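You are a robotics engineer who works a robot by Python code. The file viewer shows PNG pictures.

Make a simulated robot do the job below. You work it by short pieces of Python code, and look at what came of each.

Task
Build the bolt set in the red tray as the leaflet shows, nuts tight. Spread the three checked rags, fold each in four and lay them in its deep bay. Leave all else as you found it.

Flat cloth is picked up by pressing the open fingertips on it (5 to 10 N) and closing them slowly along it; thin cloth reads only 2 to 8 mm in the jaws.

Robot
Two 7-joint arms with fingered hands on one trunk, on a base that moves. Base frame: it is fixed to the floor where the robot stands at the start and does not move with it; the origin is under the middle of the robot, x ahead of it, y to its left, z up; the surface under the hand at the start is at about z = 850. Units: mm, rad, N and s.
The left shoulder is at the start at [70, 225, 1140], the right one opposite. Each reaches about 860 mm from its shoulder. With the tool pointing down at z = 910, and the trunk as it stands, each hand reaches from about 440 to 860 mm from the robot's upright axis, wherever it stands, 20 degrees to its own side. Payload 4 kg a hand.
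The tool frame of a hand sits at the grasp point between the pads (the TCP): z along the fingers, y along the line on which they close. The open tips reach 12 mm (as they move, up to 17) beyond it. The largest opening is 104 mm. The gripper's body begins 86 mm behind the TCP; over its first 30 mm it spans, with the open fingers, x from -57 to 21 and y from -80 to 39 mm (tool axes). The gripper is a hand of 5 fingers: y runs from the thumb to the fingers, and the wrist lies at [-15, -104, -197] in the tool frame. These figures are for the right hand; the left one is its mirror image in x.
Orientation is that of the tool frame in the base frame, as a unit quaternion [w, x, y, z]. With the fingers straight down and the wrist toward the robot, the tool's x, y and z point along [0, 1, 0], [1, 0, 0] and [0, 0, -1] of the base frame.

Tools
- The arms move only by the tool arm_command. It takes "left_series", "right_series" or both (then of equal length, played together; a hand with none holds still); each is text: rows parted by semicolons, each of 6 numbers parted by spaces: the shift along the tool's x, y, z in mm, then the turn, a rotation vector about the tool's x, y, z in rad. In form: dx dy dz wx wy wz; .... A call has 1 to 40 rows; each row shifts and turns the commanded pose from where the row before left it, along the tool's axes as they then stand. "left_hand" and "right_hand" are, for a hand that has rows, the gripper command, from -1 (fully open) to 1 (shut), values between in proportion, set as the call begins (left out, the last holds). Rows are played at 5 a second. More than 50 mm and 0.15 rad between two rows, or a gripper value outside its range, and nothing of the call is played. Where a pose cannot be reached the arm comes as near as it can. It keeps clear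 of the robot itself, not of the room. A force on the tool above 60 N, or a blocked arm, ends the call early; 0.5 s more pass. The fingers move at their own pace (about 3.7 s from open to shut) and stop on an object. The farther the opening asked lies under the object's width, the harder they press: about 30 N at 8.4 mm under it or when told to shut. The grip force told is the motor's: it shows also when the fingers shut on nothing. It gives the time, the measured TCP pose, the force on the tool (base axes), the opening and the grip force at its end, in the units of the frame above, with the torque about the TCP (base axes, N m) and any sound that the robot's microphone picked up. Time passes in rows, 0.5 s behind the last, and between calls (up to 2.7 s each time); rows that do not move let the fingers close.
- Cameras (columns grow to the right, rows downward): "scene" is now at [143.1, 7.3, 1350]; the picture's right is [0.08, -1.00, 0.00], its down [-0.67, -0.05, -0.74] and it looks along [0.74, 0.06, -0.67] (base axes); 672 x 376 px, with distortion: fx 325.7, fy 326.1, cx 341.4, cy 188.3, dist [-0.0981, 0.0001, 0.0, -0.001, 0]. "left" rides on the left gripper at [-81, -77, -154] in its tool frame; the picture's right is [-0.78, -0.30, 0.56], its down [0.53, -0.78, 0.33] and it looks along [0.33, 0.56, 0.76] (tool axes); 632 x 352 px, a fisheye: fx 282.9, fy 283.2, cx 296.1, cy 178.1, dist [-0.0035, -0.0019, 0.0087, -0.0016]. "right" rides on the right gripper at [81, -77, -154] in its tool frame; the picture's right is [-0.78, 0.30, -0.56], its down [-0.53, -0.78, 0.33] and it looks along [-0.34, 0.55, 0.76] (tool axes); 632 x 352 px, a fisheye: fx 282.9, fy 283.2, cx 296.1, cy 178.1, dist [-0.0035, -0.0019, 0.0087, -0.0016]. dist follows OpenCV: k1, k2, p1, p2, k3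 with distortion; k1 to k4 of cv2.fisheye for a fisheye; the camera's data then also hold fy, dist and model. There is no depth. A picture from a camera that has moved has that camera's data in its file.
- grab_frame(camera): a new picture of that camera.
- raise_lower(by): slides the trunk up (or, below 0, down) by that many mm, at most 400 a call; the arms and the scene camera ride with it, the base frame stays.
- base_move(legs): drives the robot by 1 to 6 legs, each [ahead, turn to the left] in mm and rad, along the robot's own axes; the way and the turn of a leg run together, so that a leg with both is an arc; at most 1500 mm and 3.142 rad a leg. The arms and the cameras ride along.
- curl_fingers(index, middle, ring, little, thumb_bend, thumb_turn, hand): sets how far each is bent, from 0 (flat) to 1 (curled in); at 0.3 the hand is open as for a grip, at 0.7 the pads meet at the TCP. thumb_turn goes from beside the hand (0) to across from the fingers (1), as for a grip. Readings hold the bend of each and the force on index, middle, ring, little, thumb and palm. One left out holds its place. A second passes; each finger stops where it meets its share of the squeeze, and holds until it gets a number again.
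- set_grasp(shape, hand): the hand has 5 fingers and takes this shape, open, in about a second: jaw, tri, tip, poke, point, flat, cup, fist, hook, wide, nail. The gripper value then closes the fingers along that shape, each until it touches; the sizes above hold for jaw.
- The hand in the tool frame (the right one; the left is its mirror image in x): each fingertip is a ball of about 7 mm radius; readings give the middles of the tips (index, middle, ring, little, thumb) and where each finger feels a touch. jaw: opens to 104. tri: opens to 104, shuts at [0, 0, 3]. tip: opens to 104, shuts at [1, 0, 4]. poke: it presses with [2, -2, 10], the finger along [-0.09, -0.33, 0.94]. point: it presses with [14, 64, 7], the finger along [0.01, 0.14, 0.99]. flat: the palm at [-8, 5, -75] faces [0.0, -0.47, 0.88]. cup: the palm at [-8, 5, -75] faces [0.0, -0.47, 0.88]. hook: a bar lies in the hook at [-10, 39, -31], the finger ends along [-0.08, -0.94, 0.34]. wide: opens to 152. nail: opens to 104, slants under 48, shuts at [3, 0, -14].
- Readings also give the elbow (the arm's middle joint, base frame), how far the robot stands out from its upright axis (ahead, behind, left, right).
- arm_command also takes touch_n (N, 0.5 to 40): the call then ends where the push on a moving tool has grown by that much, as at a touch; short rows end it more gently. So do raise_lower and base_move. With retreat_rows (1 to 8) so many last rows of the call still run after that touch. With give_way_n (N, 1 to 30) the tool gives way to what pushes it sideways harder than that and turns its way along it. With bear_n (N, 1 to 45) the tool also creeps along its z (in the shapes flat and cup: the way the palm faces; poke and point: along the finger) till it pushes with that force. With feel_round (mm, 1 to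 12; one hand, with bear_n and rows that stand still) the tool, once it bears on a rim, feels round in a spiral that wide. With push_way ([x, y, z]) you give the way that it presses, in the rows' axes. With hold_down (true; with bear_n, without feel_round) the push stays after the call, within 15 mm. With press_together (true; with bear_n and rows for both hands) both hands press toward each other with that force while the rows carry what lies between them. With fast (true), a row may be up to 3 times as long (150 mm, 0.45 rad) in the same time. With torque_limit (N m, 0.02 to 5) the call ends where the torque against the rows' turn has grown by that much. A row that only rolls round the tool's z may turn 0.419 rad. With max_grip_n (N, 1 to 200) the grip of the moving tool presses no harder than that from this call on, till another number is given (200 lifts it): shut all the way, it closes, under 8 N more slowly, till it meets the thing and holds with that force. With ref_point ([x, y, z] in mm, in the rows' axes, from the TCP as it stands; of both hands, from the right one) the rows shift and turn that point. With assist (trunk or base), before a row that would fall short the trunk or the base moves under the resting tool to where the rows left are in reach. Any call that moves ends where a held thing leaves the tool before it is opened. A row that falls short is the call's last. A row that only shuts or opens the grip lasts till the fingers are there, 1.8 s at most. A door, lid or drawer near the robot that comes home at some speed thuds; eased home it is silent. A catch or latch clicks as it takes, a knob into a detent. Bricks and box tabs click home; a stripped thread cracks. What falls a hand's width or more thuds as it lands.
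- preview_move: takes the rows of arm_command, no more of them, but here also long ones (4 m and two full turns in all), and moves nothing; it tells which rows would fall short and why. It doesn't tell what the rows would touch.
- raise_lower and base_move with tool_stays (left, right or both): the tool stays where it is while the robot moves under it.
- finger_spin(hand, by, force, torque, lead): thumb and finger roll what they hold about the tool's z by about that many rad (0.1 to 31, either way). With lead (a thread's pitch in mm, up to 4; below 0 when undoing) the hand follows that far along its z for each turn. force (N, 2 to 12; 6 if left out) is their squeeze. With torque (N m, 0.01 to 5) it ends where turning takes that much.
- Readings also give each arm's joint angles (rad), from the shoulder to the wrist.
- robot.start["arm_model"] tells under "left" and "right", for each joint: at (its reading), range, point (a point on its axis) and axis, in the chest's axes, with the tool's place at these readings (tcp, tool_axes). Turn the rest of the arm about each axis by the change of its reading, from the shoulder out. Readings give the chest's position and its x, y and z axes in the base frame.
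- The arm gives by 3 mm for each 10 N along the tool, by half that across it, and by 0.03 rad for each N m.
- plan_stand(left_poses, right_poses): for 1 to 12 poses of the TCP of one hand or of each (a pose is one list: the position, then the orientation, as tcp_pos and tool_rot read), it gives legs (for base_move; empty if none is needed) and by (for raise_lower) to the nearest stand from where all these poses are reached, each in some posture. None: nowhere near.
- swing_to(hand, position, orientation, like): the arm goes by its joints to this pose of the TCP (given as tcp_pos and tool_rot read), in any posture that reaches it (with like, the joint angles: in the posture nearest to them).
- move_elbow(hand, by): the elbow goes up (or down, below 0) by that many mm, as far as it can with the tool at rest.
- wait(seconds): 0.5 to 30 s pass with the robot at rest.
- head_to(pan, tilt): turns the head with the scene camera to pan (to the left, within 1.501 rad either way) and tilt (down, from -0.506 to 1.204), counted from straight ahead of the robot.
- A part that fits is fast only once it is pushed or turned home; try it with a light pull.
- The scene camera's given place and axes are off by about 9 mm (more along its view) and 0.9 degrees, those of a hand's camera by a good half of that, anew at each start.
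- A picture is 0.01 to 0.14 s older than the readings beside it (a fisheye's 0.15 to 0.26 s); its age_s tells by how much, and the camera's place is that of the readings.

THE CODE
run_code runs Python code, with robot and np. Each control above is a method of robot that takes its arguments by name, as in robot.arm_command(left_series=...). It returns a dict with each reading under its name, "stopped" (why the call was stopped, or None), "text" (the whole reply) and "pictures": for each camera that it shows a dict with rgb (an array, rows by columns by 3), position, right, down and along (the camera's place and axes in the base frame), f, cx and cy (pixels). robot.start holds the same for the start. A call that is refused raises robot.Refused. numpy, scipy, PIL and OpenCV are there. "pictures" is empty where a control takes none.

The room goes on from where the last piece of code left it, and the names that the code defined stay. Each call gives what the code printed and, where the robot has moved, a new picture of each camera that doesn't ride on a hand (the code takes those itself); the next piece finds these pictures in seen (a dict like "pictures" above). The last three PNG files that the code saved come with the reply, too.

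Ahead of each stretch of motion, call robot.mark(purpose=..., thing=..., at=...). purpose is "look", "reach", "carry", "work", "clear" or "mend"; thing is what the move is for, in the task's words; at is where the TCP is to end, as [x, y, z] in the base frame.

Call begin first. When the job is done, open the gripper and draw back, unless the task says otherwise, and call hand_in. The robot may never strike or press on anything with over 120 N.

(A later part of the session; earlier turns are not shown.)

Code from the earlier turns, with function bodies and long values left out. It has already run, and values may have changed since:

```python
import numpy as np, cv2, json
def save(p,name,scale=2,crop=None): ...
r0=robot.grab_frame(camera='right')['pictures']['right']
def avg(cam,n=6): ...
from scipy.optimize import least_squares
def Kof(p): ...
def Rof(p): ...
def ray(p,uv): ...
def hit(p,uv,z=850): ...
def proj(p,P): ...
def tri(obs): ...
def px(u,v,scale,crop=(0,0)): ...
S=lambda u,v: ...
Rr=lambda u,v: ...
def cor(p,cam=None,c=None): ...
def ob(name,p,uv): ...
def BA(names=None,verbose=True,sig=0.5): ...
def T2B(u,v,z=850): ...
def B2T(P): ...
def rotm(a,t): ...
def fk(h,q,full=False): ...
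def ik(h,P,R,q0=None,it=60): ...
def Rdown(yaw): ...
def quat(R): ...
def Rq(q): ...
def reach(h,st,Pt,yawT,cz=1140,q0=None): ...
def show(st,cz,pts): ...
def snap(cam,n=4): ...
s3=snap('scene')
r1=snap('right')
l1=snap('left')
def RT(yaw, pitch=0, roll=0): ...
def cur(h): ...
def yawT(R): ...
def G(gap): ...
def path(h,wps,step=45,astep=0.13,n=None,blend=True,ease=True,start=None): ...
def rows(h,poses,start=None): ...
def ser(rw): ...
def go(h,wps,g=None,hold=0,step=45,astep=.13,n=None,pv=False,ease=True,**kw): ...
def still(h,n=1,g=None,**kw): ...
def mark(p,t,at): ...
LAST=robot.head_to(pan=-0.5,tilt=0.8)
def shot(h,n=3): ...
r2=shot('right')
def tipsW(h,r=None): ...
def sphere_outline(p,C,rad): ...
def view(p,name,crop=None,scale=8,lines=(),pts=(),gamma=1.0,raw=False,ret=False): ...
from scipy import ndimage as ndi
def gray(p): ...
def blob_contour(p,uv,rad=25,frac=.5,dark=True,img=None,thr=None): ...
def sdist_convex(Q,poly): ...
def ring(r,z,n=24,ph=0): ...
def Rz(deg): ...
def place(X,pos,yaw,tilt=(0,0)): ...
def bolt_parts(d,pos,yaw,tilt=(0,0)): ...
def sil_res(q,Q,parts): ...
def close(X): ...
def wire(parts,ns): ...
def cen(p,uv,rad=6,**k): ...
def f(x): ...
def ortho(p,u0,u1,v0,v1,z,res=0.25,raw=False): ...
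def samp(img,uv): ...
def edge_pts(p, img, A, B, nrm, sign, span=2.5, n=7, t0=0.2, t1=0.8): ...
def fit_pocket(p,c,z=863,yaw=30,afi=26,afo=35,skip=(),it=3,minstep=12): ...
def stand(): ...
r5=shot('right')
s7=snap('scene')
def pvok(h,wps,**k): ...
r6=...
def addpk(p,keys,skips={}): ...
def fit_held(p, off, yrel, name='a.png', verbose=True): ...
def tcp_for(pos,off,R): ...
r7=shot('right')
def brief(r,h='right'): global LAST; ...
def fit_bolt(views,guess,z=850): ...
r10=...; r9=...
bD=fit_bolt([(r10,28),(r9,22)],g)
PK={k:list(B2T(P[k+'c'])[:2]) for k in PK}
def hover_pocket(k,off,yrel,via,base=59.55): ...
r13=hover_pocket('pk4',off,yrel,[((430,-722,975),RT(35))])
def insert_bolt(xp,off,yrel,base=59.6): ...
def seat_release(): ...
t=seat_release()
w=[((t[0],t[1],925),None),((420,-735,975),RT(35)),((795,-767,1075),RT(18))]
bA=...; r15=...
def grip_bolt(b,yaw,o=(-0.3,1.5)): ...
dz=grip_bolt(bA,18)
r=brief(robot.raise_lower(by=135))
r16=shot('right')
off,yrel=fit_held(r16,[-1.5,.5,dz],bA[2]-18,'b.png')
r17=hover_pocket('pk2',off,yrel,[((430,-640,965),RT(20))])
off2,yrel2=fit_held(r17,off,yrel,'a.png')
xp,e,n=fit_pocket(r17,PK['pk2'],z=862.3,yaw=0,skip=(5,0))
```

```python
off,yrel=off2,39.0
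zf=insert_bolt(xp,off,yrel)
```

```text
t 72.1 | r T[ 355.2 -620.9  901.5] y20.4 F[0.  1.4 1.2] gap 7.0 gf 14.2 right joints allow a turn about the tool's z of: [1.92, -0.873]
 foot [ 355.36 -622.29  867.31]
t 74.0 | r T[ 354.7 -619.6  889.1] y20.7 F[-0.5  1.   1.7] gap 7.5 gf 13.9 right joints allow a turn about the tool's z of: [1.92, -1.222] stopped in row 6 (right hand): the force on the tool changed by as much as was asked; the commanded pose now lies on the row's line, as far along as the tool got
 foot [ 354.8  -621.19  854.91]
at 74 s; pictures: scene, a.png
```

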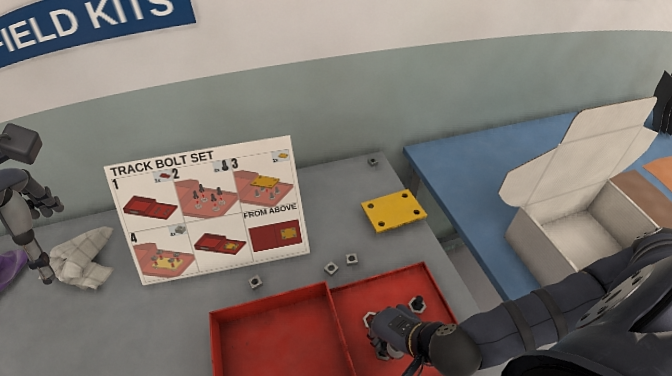

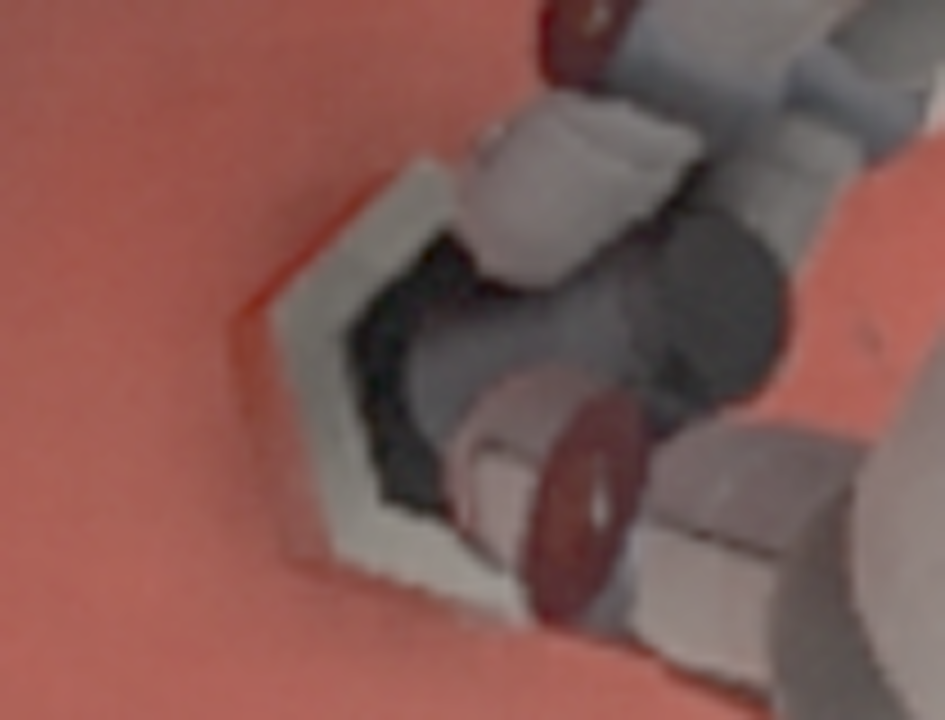

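```python
t=seat_release()
yaws=np.radians(np.arange(30,106,5)); print(np.degrees(yaws))
for st in [(31,-467,np.radians(h)) for h in (45,55,65)]+[(60,-450,np.radians(50)),(60,-520,np.radians(50))]:
    for cz in (1100,1180): show(st,cz,{'bD':(908,-525,884),'bDup':(908,-525,930),'nD':(913,-818,860)})
yaws=np.radians(np.arange(-30,121,15)); print(np.degrees(yaws))
for st in [(31,-467,np.radians(h)) for h in (55,)]:
    for cz in (1300,1380,1440): show(st,cz,{k:(PK[k][0],PK[k][1],900) for k in PK})
print(robot.plan_stand(right_poses=[list(T2B(908,-525,884))+quat(RT(65))])['text'])
print(robot.plan_stand(right_poses=[list(T2B(908,-525,884))+quat(RT(65)),list(T2B(913,-818,860))+quat(RT(0))])['text'])
```

```text
t 74.8 | r T[ 354.9 -619.6  888.6] y20.8 F[-0.8  0.9  7.8] gap 7.7 gf 13.6 right joints allow a turn about the tool's z of: [1.92, -1.222]
t 77.8 | r T[ 354.7 -619.6  889.2] y20.7 F[-0.6  1.7  1.5] gap 32.1 gf 0.0 right joints allow a turn about the tool's z of: [1.92, -1.047]
[ 30.  35.  40.  45.  50.  55.  60.  65.  70.  75.  80.  85.  90.  95. 100. 105.]
stand 31 -467 45 cz 1100 bD ########........ | bDup ########........ | nD ................
stand 31 -467 45 cz 1180 bD #######......... | bDup ########........ | nD ................
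stand 31 -467 55 cz 1100 bD #########....... | bDup #########....... | nD ................
stand 31 -467 55 cz 1180 bD ########........ | bDup #########....... | nD ................
stand 31 -467 65 cz 1100 bD #########....... | bDup #########....... | nD ................
stand 31 -467 65 cz 1180 bD #########....... | bDup #########....... | nD ................
stand 60 -450 50 cz 1100 bD ############.... | bDup ###########..... | nD ................
stand 60 -450 50 cz 1180 bD ###########..... | bDup ###########..... | nD ................
stand 60 -520 50 cz 1100 bD ############.... | bDup ############.... | nD ###.............
stand 60 -520 50 cz 1180 bD ###########..... | bDup ############.... | nD ##..............
[-30. -15.   0.  15.  30.  45.  60.  75.  90. 105. 120.]
stand 31 -467 55 cz 1300 pk1 ......##### | pk2 .......#.## | pk3 ........### | pk4 .........##
stand 31 -467 55 cz 1380 pk1 ######.##.. | pk2 ##########. | pk3 ......#..## | pk4 ..#........
stand 31 -467 55 cz 1440 pk1 ##########. | pk2 ########### | pk3 ..#....#... | pk4 #.##...#...
legs: [[225.0, 0.0]]
by: -200.0
legs: [[225.0, 0.0]]
by: -200.0
at 78 s; pictures: scene
```

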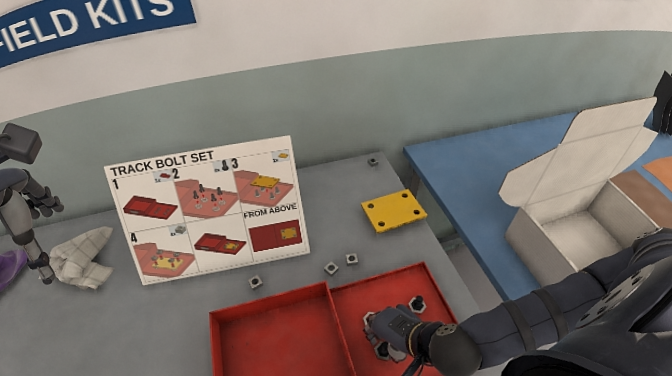

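```python
r18=shot('right'); view(r18,'a.png',None,2.5,gamma=.6)
l2=shot('left'); view(l2,'b.png',None,2.5,gamma=.6)
print(LAST['stands out'])
for a in [(243,760),(285,820),(300,878),(10,722)]:
    print([B2T(hit(cor(r0),Rr(*a),z)) for z in (800,600,400,200)])
view(r0,'c.png',(0,250,200,352),7,gamma=.6)
```

```text
[580.0, 270.0, 540.0, 580.0]
[array([ 227.3 , -256.76,  800.  ]), array([ 211.67, -236.58,  600.  ]), array([ 196.04, -216.41,  400.  ]), array([ 180.41, -196.23,  200.  ])]
[array([ 194.25, -280.83,  800.  ]), array([ 163.58, -271.62,  600.  ]), array([ 132.9, -262.4,  400. ]), array([ 102.23, -253.18,  200.  ])]
[array([ 159.9 , -287.42,  800.  ]), array([ 113.59, -281.2 ,  600.  ]), array([  67.28, -274.98,  400.  ]), array([  20.97, -268.76,  200.  ])]
[array([ 228.89, -107.89,  800.  ]), array([213.98, -19.94, 600.  ]), array([199.08,  68.  , 400.  ]), array([184.17, 155.94, 200.  ])]
at 78 s; pictures: a.png, b.png, c.png
```

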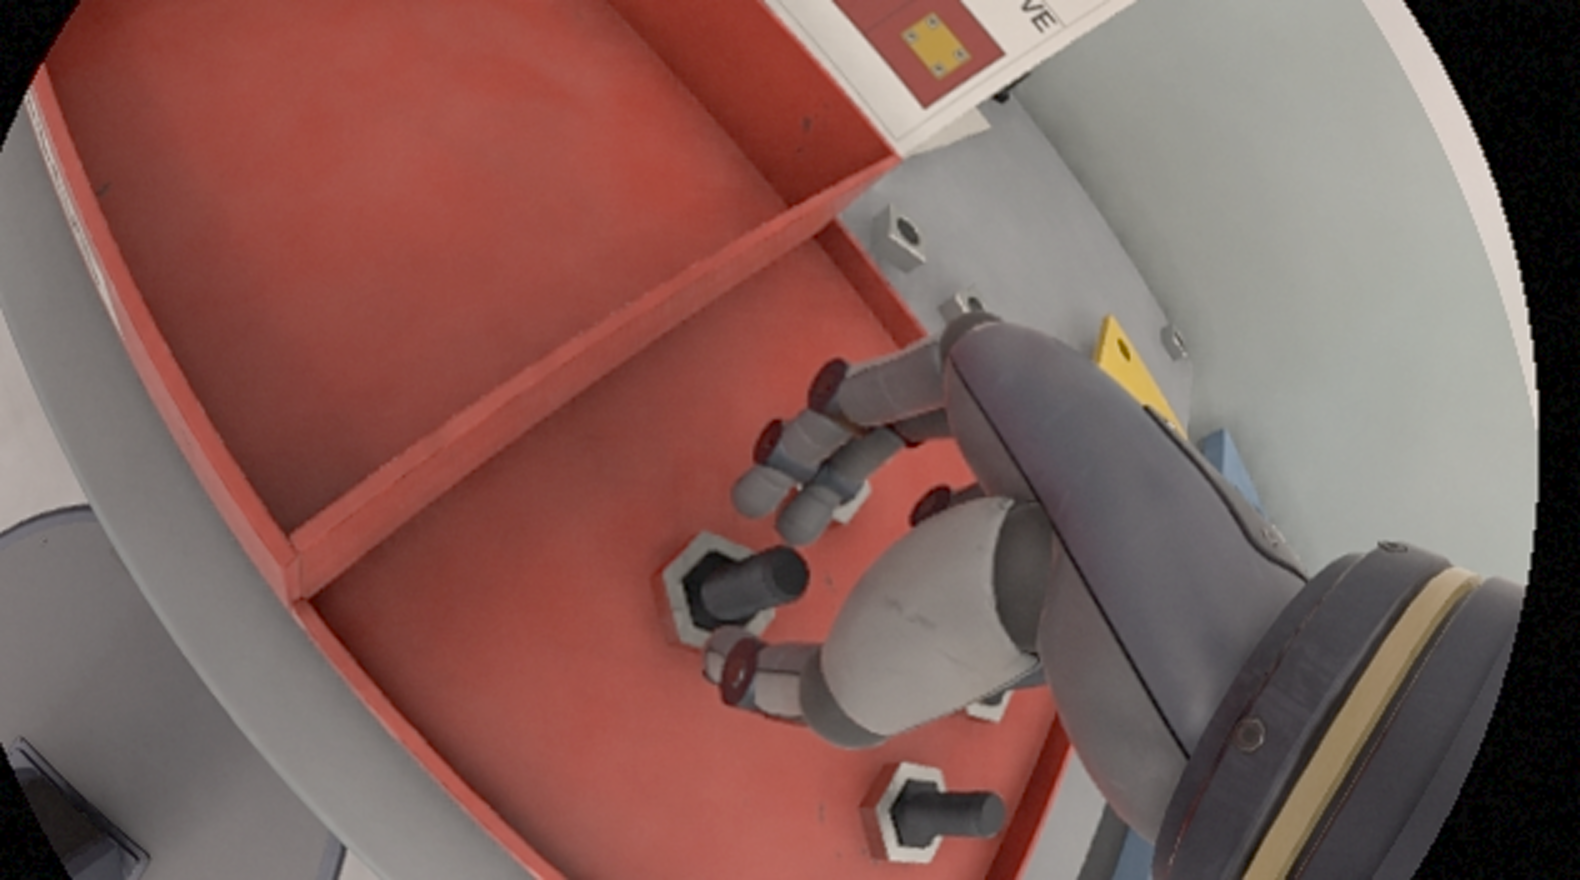

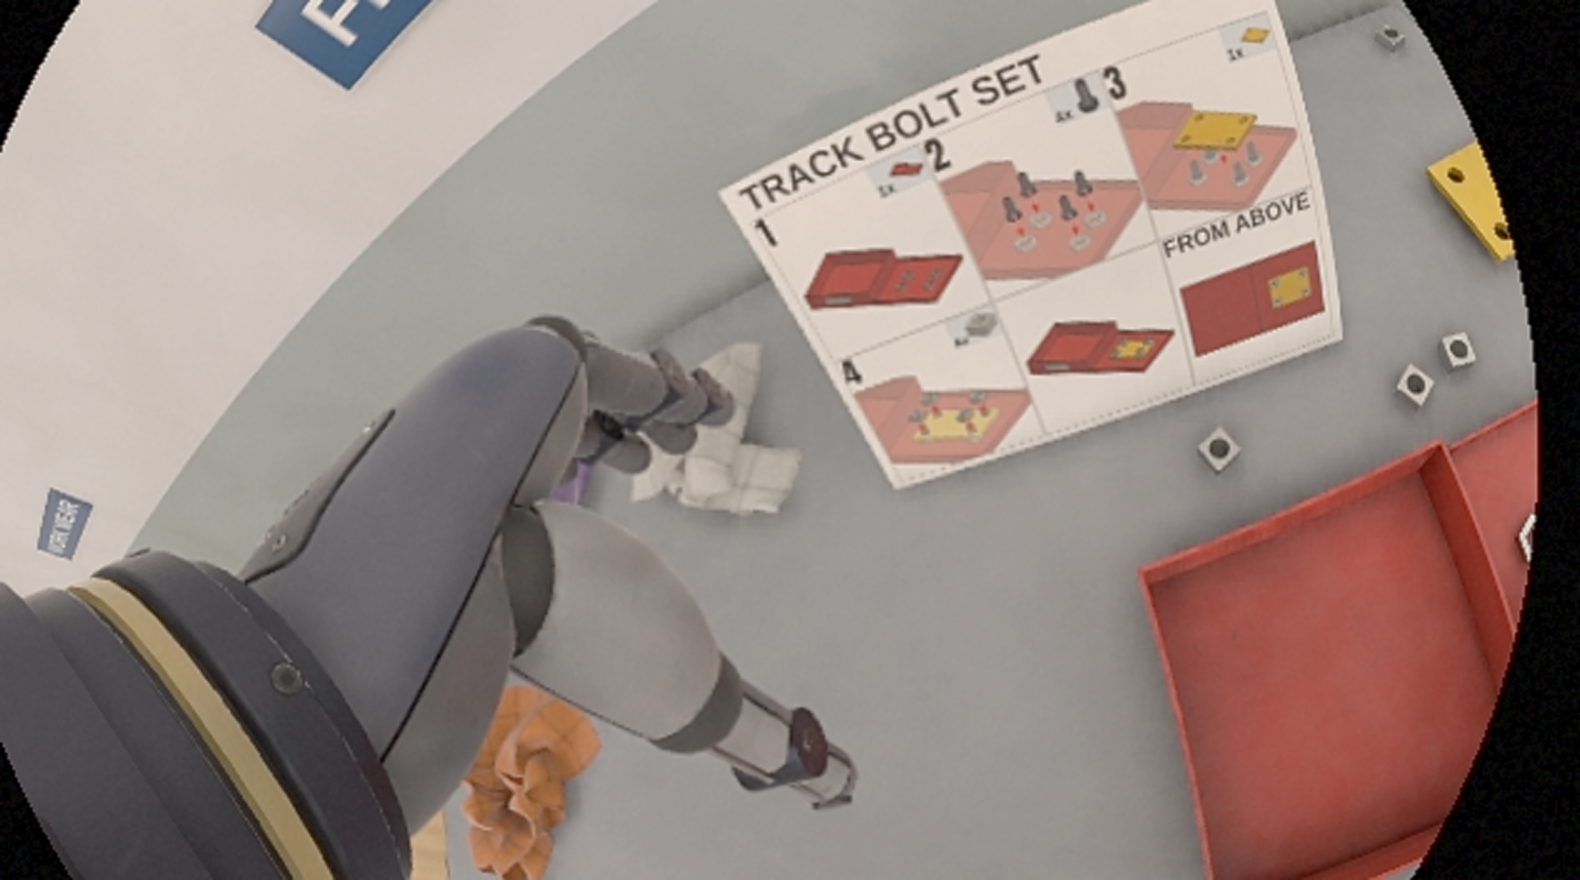

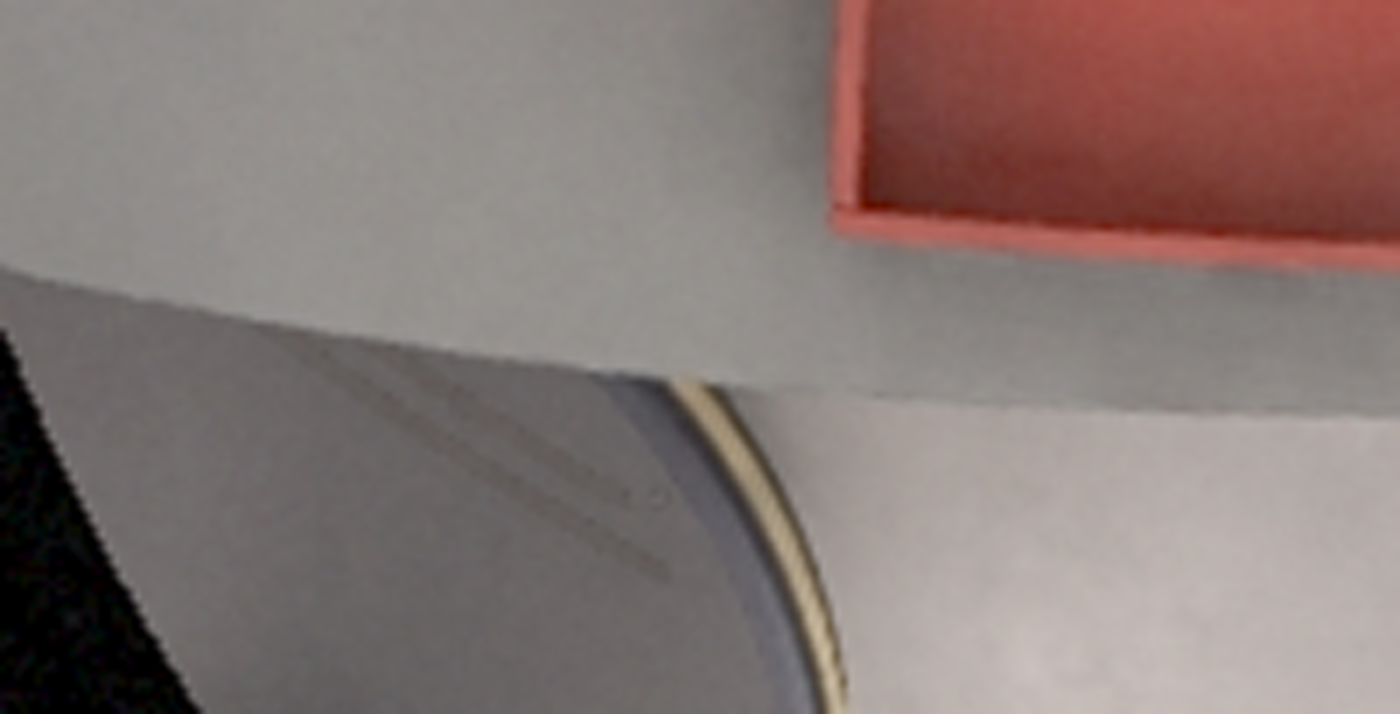

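```python
st=stand(); c,s=np.cos(st[2]),np.sin(st[2])
for z in (200,260,320):
    out=[]
    for a in [(22,738),(150,858),(88,506),(345,850)]:
        d=B2T(hit(cor(r18),Rr(*a),z))[:2]-st[:2]; out.append(np.round([c*d[0]+s*d[1],-s*d[0]+c*d[1]]))
    print(z,out)
print('edge',B2T(hit(cor(r18),[Rr(88,506),Rr(345,846),Rr(10,345)],850)))
def arm_pts(h,st,cz,q):
    p,Rt,pts,axs=fk(h,q,True); Rm=Rz(np.degrees(st[2])); return pts@Rm.T+[st[0],st[1],cz]
def ikT(h,st,cz,Pt,yaw,q0=None):
    u,v,hd=st; d=np.array(Pt[:2])-[u,v]; c,s=np.cos(hd),np.sin(hd)
    return ik(h,np.array([c*d[0]+s*d[1],-s*d[0]+c*d[1],Pt[2]-cz]),Rdown(np.radians(yaw)-hd),q0,100)
for st in [(60,-450,np.radians(50)),(70,-500,np.radians(45)),(80,-455,np.radians(40))]:
    for yaw in (60,70):
        q,e=ikT('right',st,1180,(908,-525,884),yaw,LAST['right_joint angles']); print(st[:2],yaw,round(e,3),q,np.round(arm_pts('right',st,1180,q)[[1,3,5,6]]).tolist())
print(LAST['right_elbow'],LAST['left_elbow'])
```

```text
200 [array([-72., 102.]), array([-73., -87.]), array([177., 208.]), array([  77., -258.])]
260 [array([-53.,  85.]), array([-54., -91.]), array([178., 183.]), array([  85., -250.])]
320 [array([-34.,  67.]), array([-35., -95.]), array([179., 158.]), array([  93., -241.])]
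edge [[ 228.75 -490.32  850.  ]
 [ 228.27 -597.63  850.  ]
 [ 228.67 -435.37  850.  ]]
(60, -450) 60 0.001 [-1.12  2.07 -0.12  0.8   0.47  0.83  1.59] [[277.0, -541.0, 1180.0], [596.0, -614.0, 1230.0], [868.0, -623.0, 1081.0], [885.0, -594.0, 1038.0]]
(60, -450) 70 0.061 [-1.12  2.05 -0.09  0.75  0.43  0.93  1.47] [[277.0, -541.0, 1180.0], [595.0, -618.0, 1228.0], [875.0, -630.0, 1093.0], [889.0, -600.0, 1050.0]]
(70, -500) 60 0.001 [ 0.88  1.13 -0.71  0.86  1.65 -1.05 -0.77] [[278.0, -610.0, 1180.0], [576.0, -726.0, 1094.0], [869.0, -623.0, 1081.0], [885.0, -594.0, 1037.0]]
(70, -500) 70 0.0 [ 0.98  1.06 -0.72  0.69  1.7  -1.18 -1.04] [[278.0, -610.0, 1180.0], [585.0, -701.0, 1096.0], [886.0, -628.0, 1081.0], [898.0, -597.0, 1037.0]]
(80, -455) 60 0.001 [ 0.96  1.1  -0.82  0.85  1.7  -1.06 -0.83] [[278.0, -582.0, 1180.0], [571.0, -711.0, 1098.0], [869.0, -623.0, 1081.0], [885.0, -594.0, 1037.0]]
(80, -455) 70 0.0 [ 1.05  1.03 -0.84  0.67  1.76 -1.19 -1.1 ] [[278.0, -582.0, 1180.0], [582.0, -686.0, 1100.0], [886.0, -628.0, 1081.0], [898.0, -597.0, 1037.0]]
[609.0, -764.0, 1213.0] [187.0, 140.0, 1340.0]
at 78 s; pictures: none, as the robot has not moved
```

```python
def dado_pts(p,uw=975,zd=1200,v0=-1300,v1=100,n=60):
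    q=cor(p); img=gray(p); out=[]
    for v in np.linspace(v0,v1,n):
        X=np.array([T2B(uw,v,z) for z in np.linspace(zd-60,zd+60,121)]); uv=proj(q,X)
        if (uv<3).any() or (uv[:,0]>img.shape[1]-4).any() or (uv[:,1]>img.shape[0]-4).any(): continue
        s=ndi.map_coordinates(img,[uv[:,1],uv[:,0]],order=1); g=ndi.gaussian_filter1d(s,2,order=1); i=np.argmax(g)
        if s.min()<85 or s[-8:].mean()-s[:8].mean()<20 or i<5 or i>115: continue
        out.append(uv[i])
    return out
for p,a in [(r1,S(1335,5)),(r6,S(1580,3)),(r9,S(1408,3)),(r5,S(1460,3)),(s3,S(380,2)),(r18,Rr(1362,2))]:
    q=cor(p); d=B2T(ray(q,a)[0]); o=B2T(q['position']); print(o,[np.round(o+d*(uw-o[0])/d[0]) for uw in (965,1000)])
```

```text
[ 420.54 -551.05 1239.27] [array([ 965., -607., 1199.]), array([1000., -611., 1197.])]
[ 304.23 -698.31 1091.96] [array([ 965., -628., 1196.]), array([1000., -624., 1201.])]
[ 753.83 -607.06 1200.37] [array([ 965., -634., 1199.]), array([1000., -639., 1199.])]
[ 674.3  -513.28 1185.7 ] [array([ 965., -629., 1198.]), array([1000., -643., 1200.])]
[ 172.85 -476.12 1328.46] [array([ 965., -234., 1203.]), array([1000., -224., 1198.])]
[ 247.91 -567.16 1040.25] [array([ 965., -644., 1194.]), array([1000., -648., 1201.])]
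at 78 s; pictures: none, as the robot has not moved
```

```python
D=[]
for p in (r1,r2,r5,r6,r7,r9,r13,r17,r18,s3,s7,l2,l1):
    q=cor(p); pts_=dado_pts(p,988,1199,-1000,-200,40); print(len(pts_),end=' ')
    D+=[(B2T(q['position']),B2T(ray(q,uv)[0])) for uv in pts_]
O=np.array([d[0] for d in D]); Dd=np.array([d[1] for d in D])
def f(x):
    t=(x[0]-O[:,0])/Dd[:,0]; return (O[:,2]+Dd[:,2]*t-x[1])/t*283
o=least_squares(f,[985,1199],loss='cauchy',f_scale=.5); print(o.x,np.median(np.abs(o.fun)))
bD=fit_bolt([(r10,28),(r9,22),(r15,22)],bD)
```

```text
17 0 16 10 0 8 14 18 0 0 20 0 0 [ 980.52 1198.59] 0.11382685464433182
[0, 1, 2] [ 908.04 -525.27   25.53] rms 0.62
[0] [ 907.7  -525.07   25.37] rms 0.48
[1] [ 908.68 -526.53   25.41] rms 0.22
[2] [ 908.39 -524.96   25.26] rms 0.31
at 78 s; pictures: none, as the robot has not moved
```

```python
st=(178,-437,np.radians(11.5))
for P_,y in [((908,-525,884),82),((906,-530,935),82),((850,-610,940),75)]:
    q,e=ikT('right',st,1220,P_,y,[.9,1.1,-.8,.9,1.6,-1,-.8]); print(round(e,3),q,np.round(arm_pts('right',st,1220,q)[[1,3,5,6]]).tolist())
w=[((t[0],t[1],925),None),((400,-625,985),RT(25)),((600,-665,1100),RT(55))]
if pvok('right',w):
    mark('reach','bolt behind the leaflet',(907,-526,884))
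    go('right',w)
    r=brief(robot.base_move(legs=[[150,0]]),'both')
    r=brief(robot.raise_lower(by=-155),'both'); print(stand(),r['chest position'],r['right_joint angles'],B2T(r['right_elbow']))
    r19=shot('right'); view(r19,'a.png',None,2.5,gamma=.7)
```

```text
0.0 [ 1.21  0.35 -0.93  0.45  1.6  -1.28 -1.34] [[291.0, -644.0, 1220.0], [604.0, -681.0, 1121.0], [908.0, -630.0, 1081.0], [913.0, -598.0, 1037.0]]
0.0 [ 1.24  0.43 -0.92  0.63  1.59 -1.35 -1.21] [[291.0, -644.0, 1220.0], [604.0, -707.0, 1133.0], [906.0, -635.0, 1132.0], [911.0, -603.0, 1088.0]]
0.0 [ 1.04  0.8  -0.87  1.16  1.63 -1.29 -0.94] [[291.0, -644.0, 1220.0], [547.0, -821.0, 1109.0], [837.0, -715.0, 1137.0], [846.0, -683.0, 1093.0]]
t 80.1 | r T[ 600.7 -665.  1096.7] y55.1 F[-0.9  2.2 -0.6] gap 32.1 gf 0.0 right joints allow a turn about the tool's z of: [2.967, -2.793]
t 82.1 | l T[ 636.1 -164.1 1256.1] y11.4 F[0.  0.1 0. ] gap 103.7 gf 0.1 | r T[ 748.6 -636.3 1095.8] y54.9 F[-0.1  1.3  1.1] gap 32.1 gf 0.1
t 84.6 | l T[ 634.9 -164.2 1101.8] y11.4 F[ 0.6 -0.6  0.4] gap 103.7 gf 0.1 | r T[ 747.6 -636.4  941.9] y54.9 F[1.  1.2 1.3] gap 32.1 gf 0.1
(np.float64(178.79328260489424), np.float64(-437.4696927735297), np.float64(0.19857275348240006)) [348.6, -319.1, 1219.6] [0.876, 1.22, -0.97, 1.817, 1.511, -0.944, -0.286] [ 456.04 -921.26 1146.  ]
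at 85 s; pictures: scene, a.png
```

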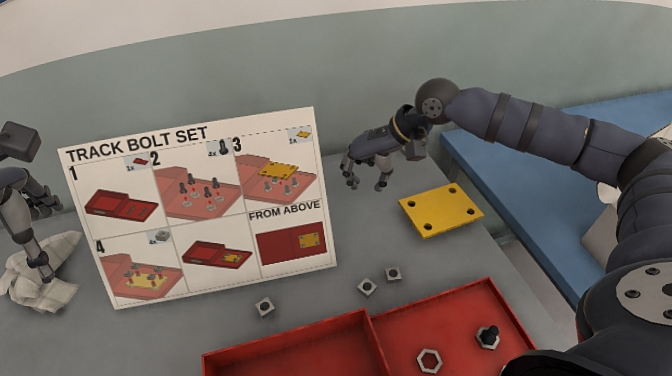

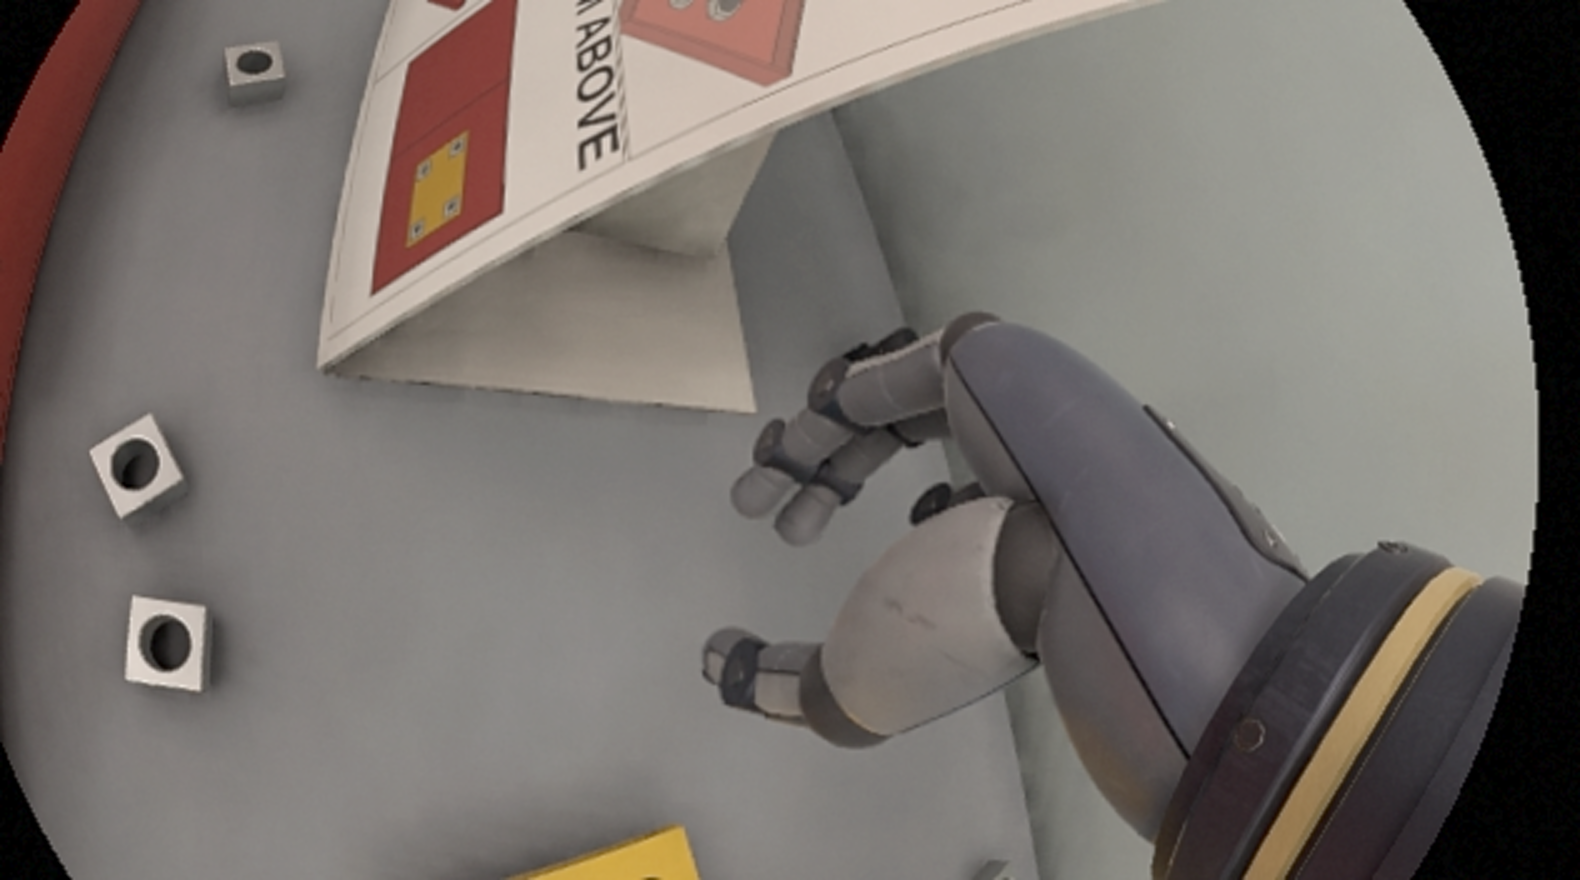

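```python
s9=snap('scene')
w=[((860,-600,936),RT(76)),((903,-530,930),RT(80))]
if pvok('right',w,step=35):
    r=go('right',w,step=35,hold=1); print(r['right_joint angles'],B2T(r['right_elbow']))
    r20=shot('right'); view(r20,'a.png',None,2.5,gamma=.7)
    bD=fit_bolt([(r20,28)],bD)
```

```text
t 86.5 | r T[ 903.  -530.6  929.4] y80.0 F[0.2 0.2 0.6] gap 32.1 gf 0.1 right joints allow a turn about the tool's z of: [2.793, -0.175]
[1.225, 0.471, -0.976, 0.703, 1.627, -1.299, -1.141] [ 600.09 -719.46 1128.  ]
[0] [ 908.49 -526.53   24.62] rms 0.23
at 87 s; pictures: scene, a.png
```

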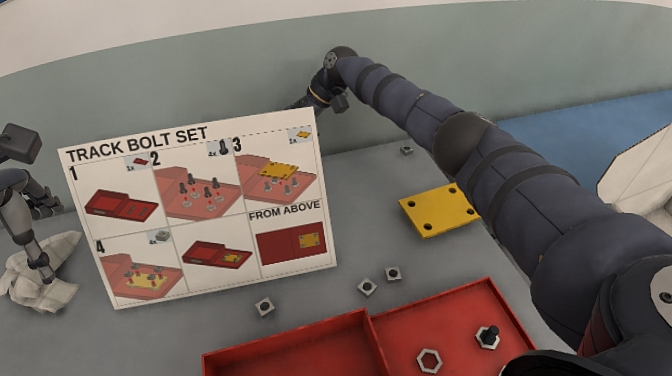

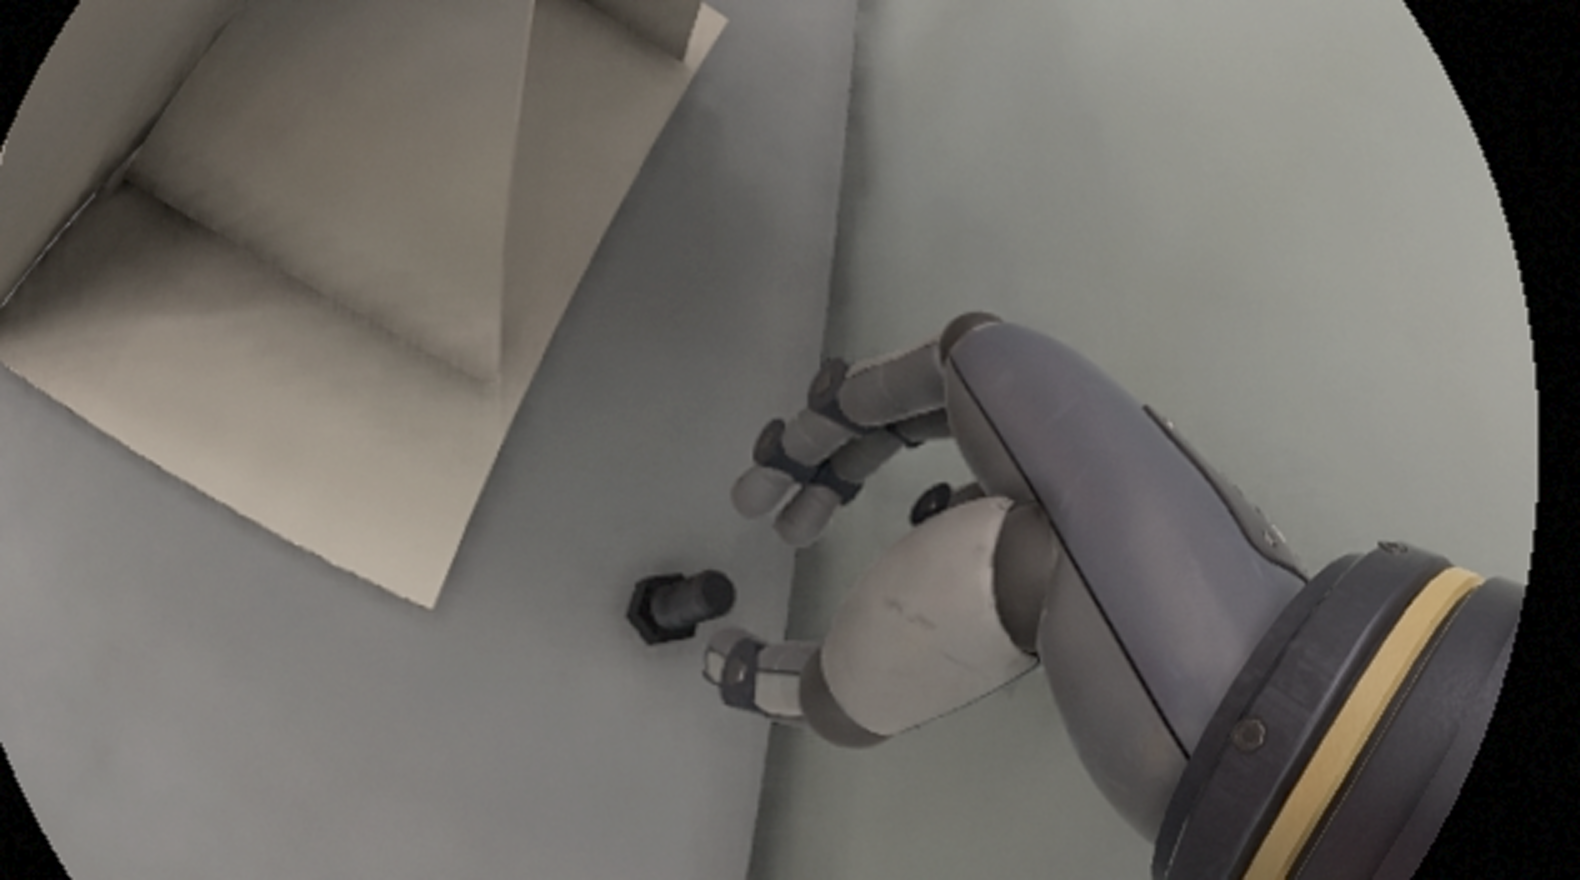

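```python
dz=grip_bolt(bD,80,(-0.6,1.5))
t=B2T(cur('right')[0])
w=[(t+[-2,-2,25],None),((865,-595,935),RT(76)),((720,-645,955),RT(56))]
if pvok('right',w,step=35):
    mark('carry','bolt',(421,-621,889))
    r=go('right',w,step=35,hold=1); print(r['right_fingertips'],r['right_finger forces'])
    r21=shot('right'); off,yrel=fit_held(r21,[-1.5,0,dz],bD[2]-20,'b.png')
```

```text
t 87.7 | r T[ 908.  -527.1  884.4] y80.0 F[-1.5  1.5  0.6] gap 30.4 gf 0.1 right joints allow a turn about the tool's z of: [2.793, 0.0]
t 90.2 | r T[ 907.9 -527.3  884.6] y80.0 F[-1.6  1.5  0.6] gap 6.1 gf 9.3 right joints allow a turn about the tool's z of: [2.793, 0.0]
[[7.9, 5.2, 4.2], [-9.1, 10.0, 5.0], [-24.0, -7.3, -63.7], [-35.7, -8.5, -69.1], [-0.6, -12.9, 3.2]] [4.3, 6.6, 0.0, 0.1, 8.4, 0.0]
t 92.7 | r T[ 720.1 -645.   955.3] y56.2 F[-0.2  2.4  0.1] gap 6.3 gf 14.2 right joints allow a turn about the tool's z of: [2.793, -2.967]
[[8.1, 5.4, 4.2], [-9.1, 10.0, 5.0], [-24.6, -4.1, -65.9], [-37.1, -5.8, -69.8], [0.1, -12.5, 1.9]] [6.2, 9.7, 0.0, 0.0, 11.4, 0.0]
code18:20: RuntimeWarning: invalid value encountered in divide
  out.append(((uv*w[:,None]).sum(0)/w.sum(),g[i]/(ss[1]-ss[0])))
held [ 721.11 -647.76   59.66] off [-2.27 -1.53 34.81] yrel 3.5 rms 0.10 21 3
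at 93 s; pictures: scene, b.png
```

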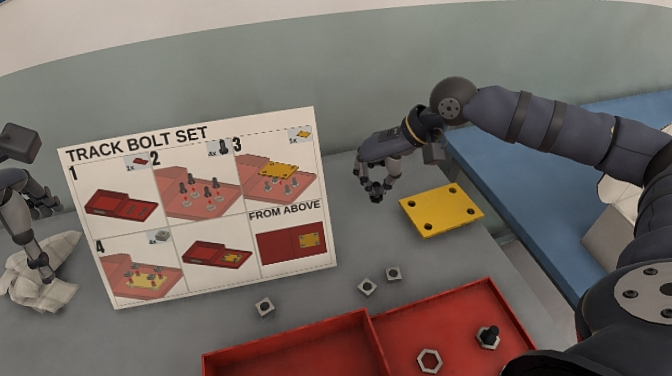

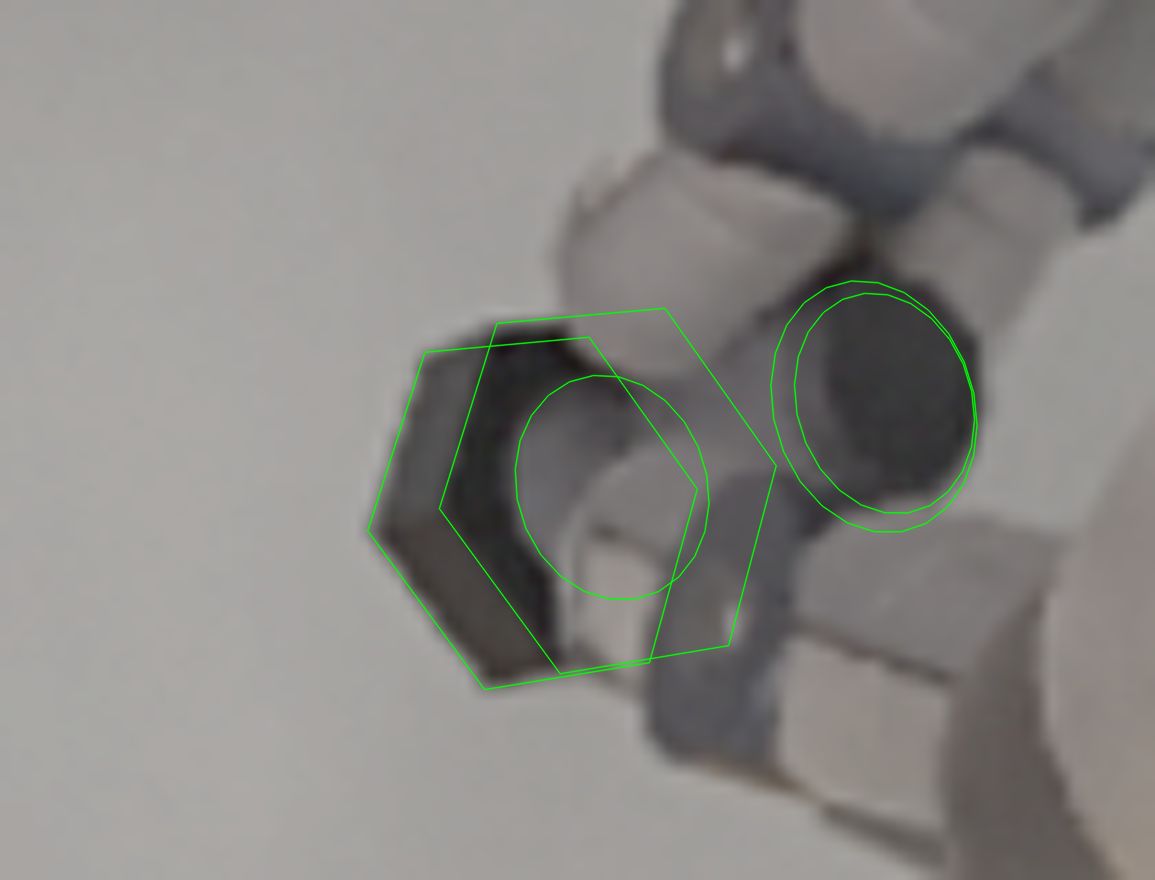

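```python
yaws=np.radians(np.arange(-45,91,15)); print(np.degrees(yaws))
st0=stand()
pts={**{k:(PK[k][0],PK[k][1],905) for k in PK},'plate':(690,-790,868),'nA':(592,-391,860)}
for back in (200,240,280):
    st=(st0[0]-back*np.cos(st0[2]),st0[1]-back*np.sin(st0[2]),st0[2])
    for cz in (1220,1280): show(st,cz,pts)
```

```text
[-45. -30. -15.   0.  15.  30.  45.  60.  75.  90.]
stand -16.693129941140654 -476.8819375880287 11 cz 1220 pk1 ########## | pk2 #......### | pk3 ########## | pk4 ......#### | plate #########. | nA ##########
stand -16.693129941140654 -476.8819375880287 11 cz 1280 pk1 ########## | pk2 ###..##### | pk3 ########## | pk4 #...###### | plate ########.. | nA ##########
stand -55.906462177116964 -484.7758957175694 11 cz 1220 pk1 ########## | pk2 ##...##### | pk3 ########## | pk4 ....###### | plate #######... | nA ##########
stand -55.906462177116964 -484.7758957175694 11 cz 1280 pk1 ########## | pk2 ########## | pk3 ########## | pk4 ########## | plate #######... | nA ##########
stand -95.11979441309325 -492.6698538471102 11 cz 1220 pk1 ########## | pk2 ########## | pk3 ########## | pk4 ########## | plate ######.... | nA #########.
stand -95.11979441309325 -492.6698538471102 11 cz 1280 pk1 ########## | pk2 ########## | pk3 ########## | pk4 ########## | plate #####..... | nA .########.
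at 93 s; pictures: none, as the robot has not moved
```

```python
mark('carry','bolt',(421,-621,889))
r=brief(robot.raise_lower(by=45)); r=brief(robot.base_move(legs=[[-255,0]])); print(stand(),r['chest position'])
r22=hover_pocket('pk1',off,yrel,[])
off2,yrel2=fit_held(r22,off,yrel,'a.png')
xp,e,n=fit_pocket(r22,PK['pk1'],z=862.3,yaw=0,skip=(5,0)); print(xp,e,n)
```

```text
t 93.9 | r T[ 720.1 -645.1 1000.1] y56.2 F[-0.1  1.9 -1.4] gap 7.1 gf 13.7
t 96.3 | r T[ 471.8 -695.4 1000.4] y56.2 F[-0.7  1.8  0.9] gap 6.8 gf 14.0
(np.float64(-68.5054472039311), np.float64(-487.26043724417997), np.float64(0.19743283841334996)) [146.3, -469.8, 1265.2]
t 97.7 | r T[ 419.5 -618.7  939.9] y56.2 F[1.1 1.7 0.6] gap 7.1 gf 14.3 right joints allow a turn about the tool's z of: [1.571, -3.316]
[[9.3, 3.9, 3.2], [-7.6, 12.0, 4.4], [-24.6, -4.1, -65.9], [-37.1, -5.8, -69.8], [0.2, -12.2, 2.5]] [0.74, 1.196, -1.044, 2.094, 1.157, -0.838, 0.072]
held [ 420.36 -620.18   62.19] off [-1.58 -0.8  34.81] yrel 6.0 rms 0.13 18 3
[ 421.88 -621.91   -0.32   24.99   35.8 ] 0.12 56
at 98 s; pictures: scene, a.png
```

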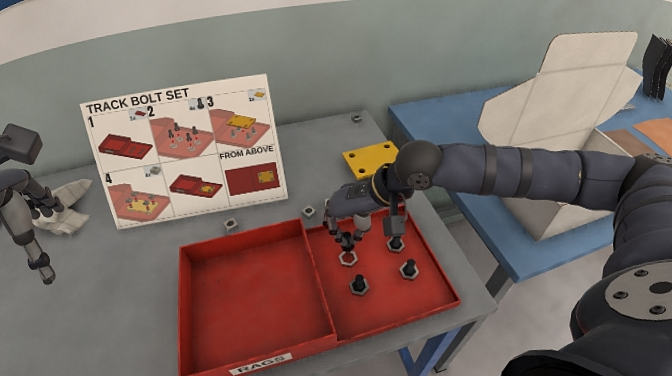

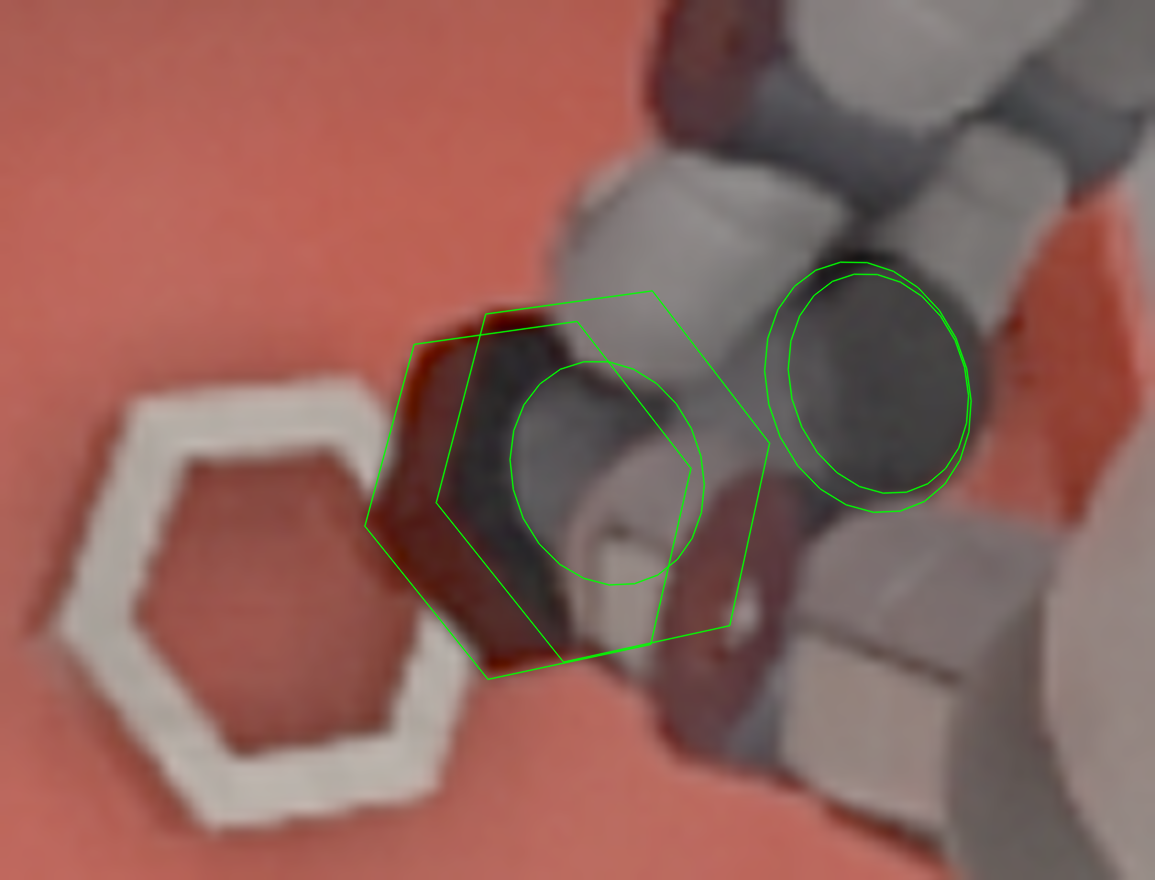

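```python
off,yrel=np.array([-1.85,-1.0,34.8]),5.3
zf=insert_bolt(xp,off,yrel)
```

```text
t 98.7 | r T[ 422.4 -620.4  902.5] y54.1 F[-0.1  1.6  1.3] gap 7.1 gf 13.8 right joints allow a turn about the tool's z of: [2.443, -3.316]
 foot [ 423.5  -622.35  867.71]
t 100.2 | r T[ 420.6 -620.4  896.6] y54.1 F[-0.9  1.2  1.9] gap 7.3 gf 13.8 right joints allow a turn about the tool's z of: [2.443, -3.316] stopped in row 5 (right hand): the force on the tool changed by as much as was asked; the commanded pose now lies on the row's line, as far along as the tool got
 foot [ 421.48 -622.22  861.8 ]
at 100 s; pictures: scene, a.png
```

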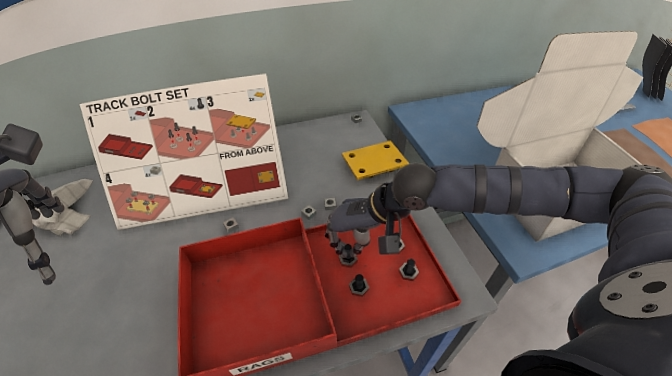

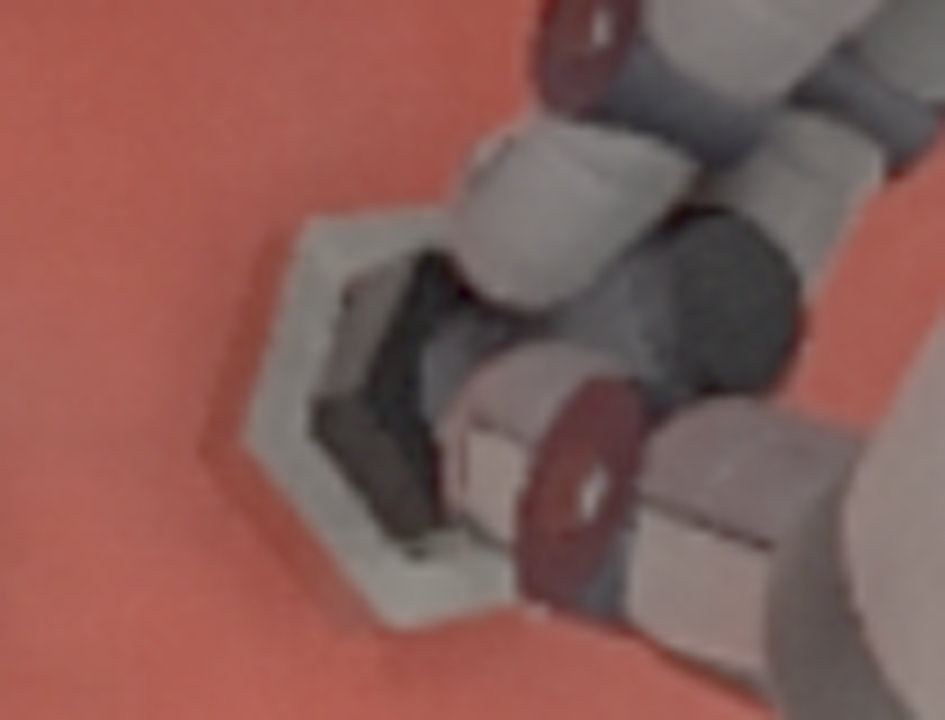

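```python
mark('work','bolt',(421,-620,889))
r=still('right',3,bear_n=7,feel_round=2)
tp,tR=cur('right'); print(' foot',B2T(tp+tR@off))
view(shot('right'),'a.png',(235,195,340,275),9,gamma=.5)
```

```text
t 104.0 | r T[ 420.7 -620.3  889.5] y54.5 F[-0.5  0.9  2.1] gap 8.2 gf 14.1 right joints allow a turn about the tool's z of: [1.745, -3.316] the right tool went since the first touch: [0.0, 0.0, -6.9] stopped in row 3 (right hand): it sank and bears again, or is held from two sides; the commanded pose is now the measured one
 foot [ 421.83 -621.9   854.69]
at 104 s; pictures: scene, a.png
```

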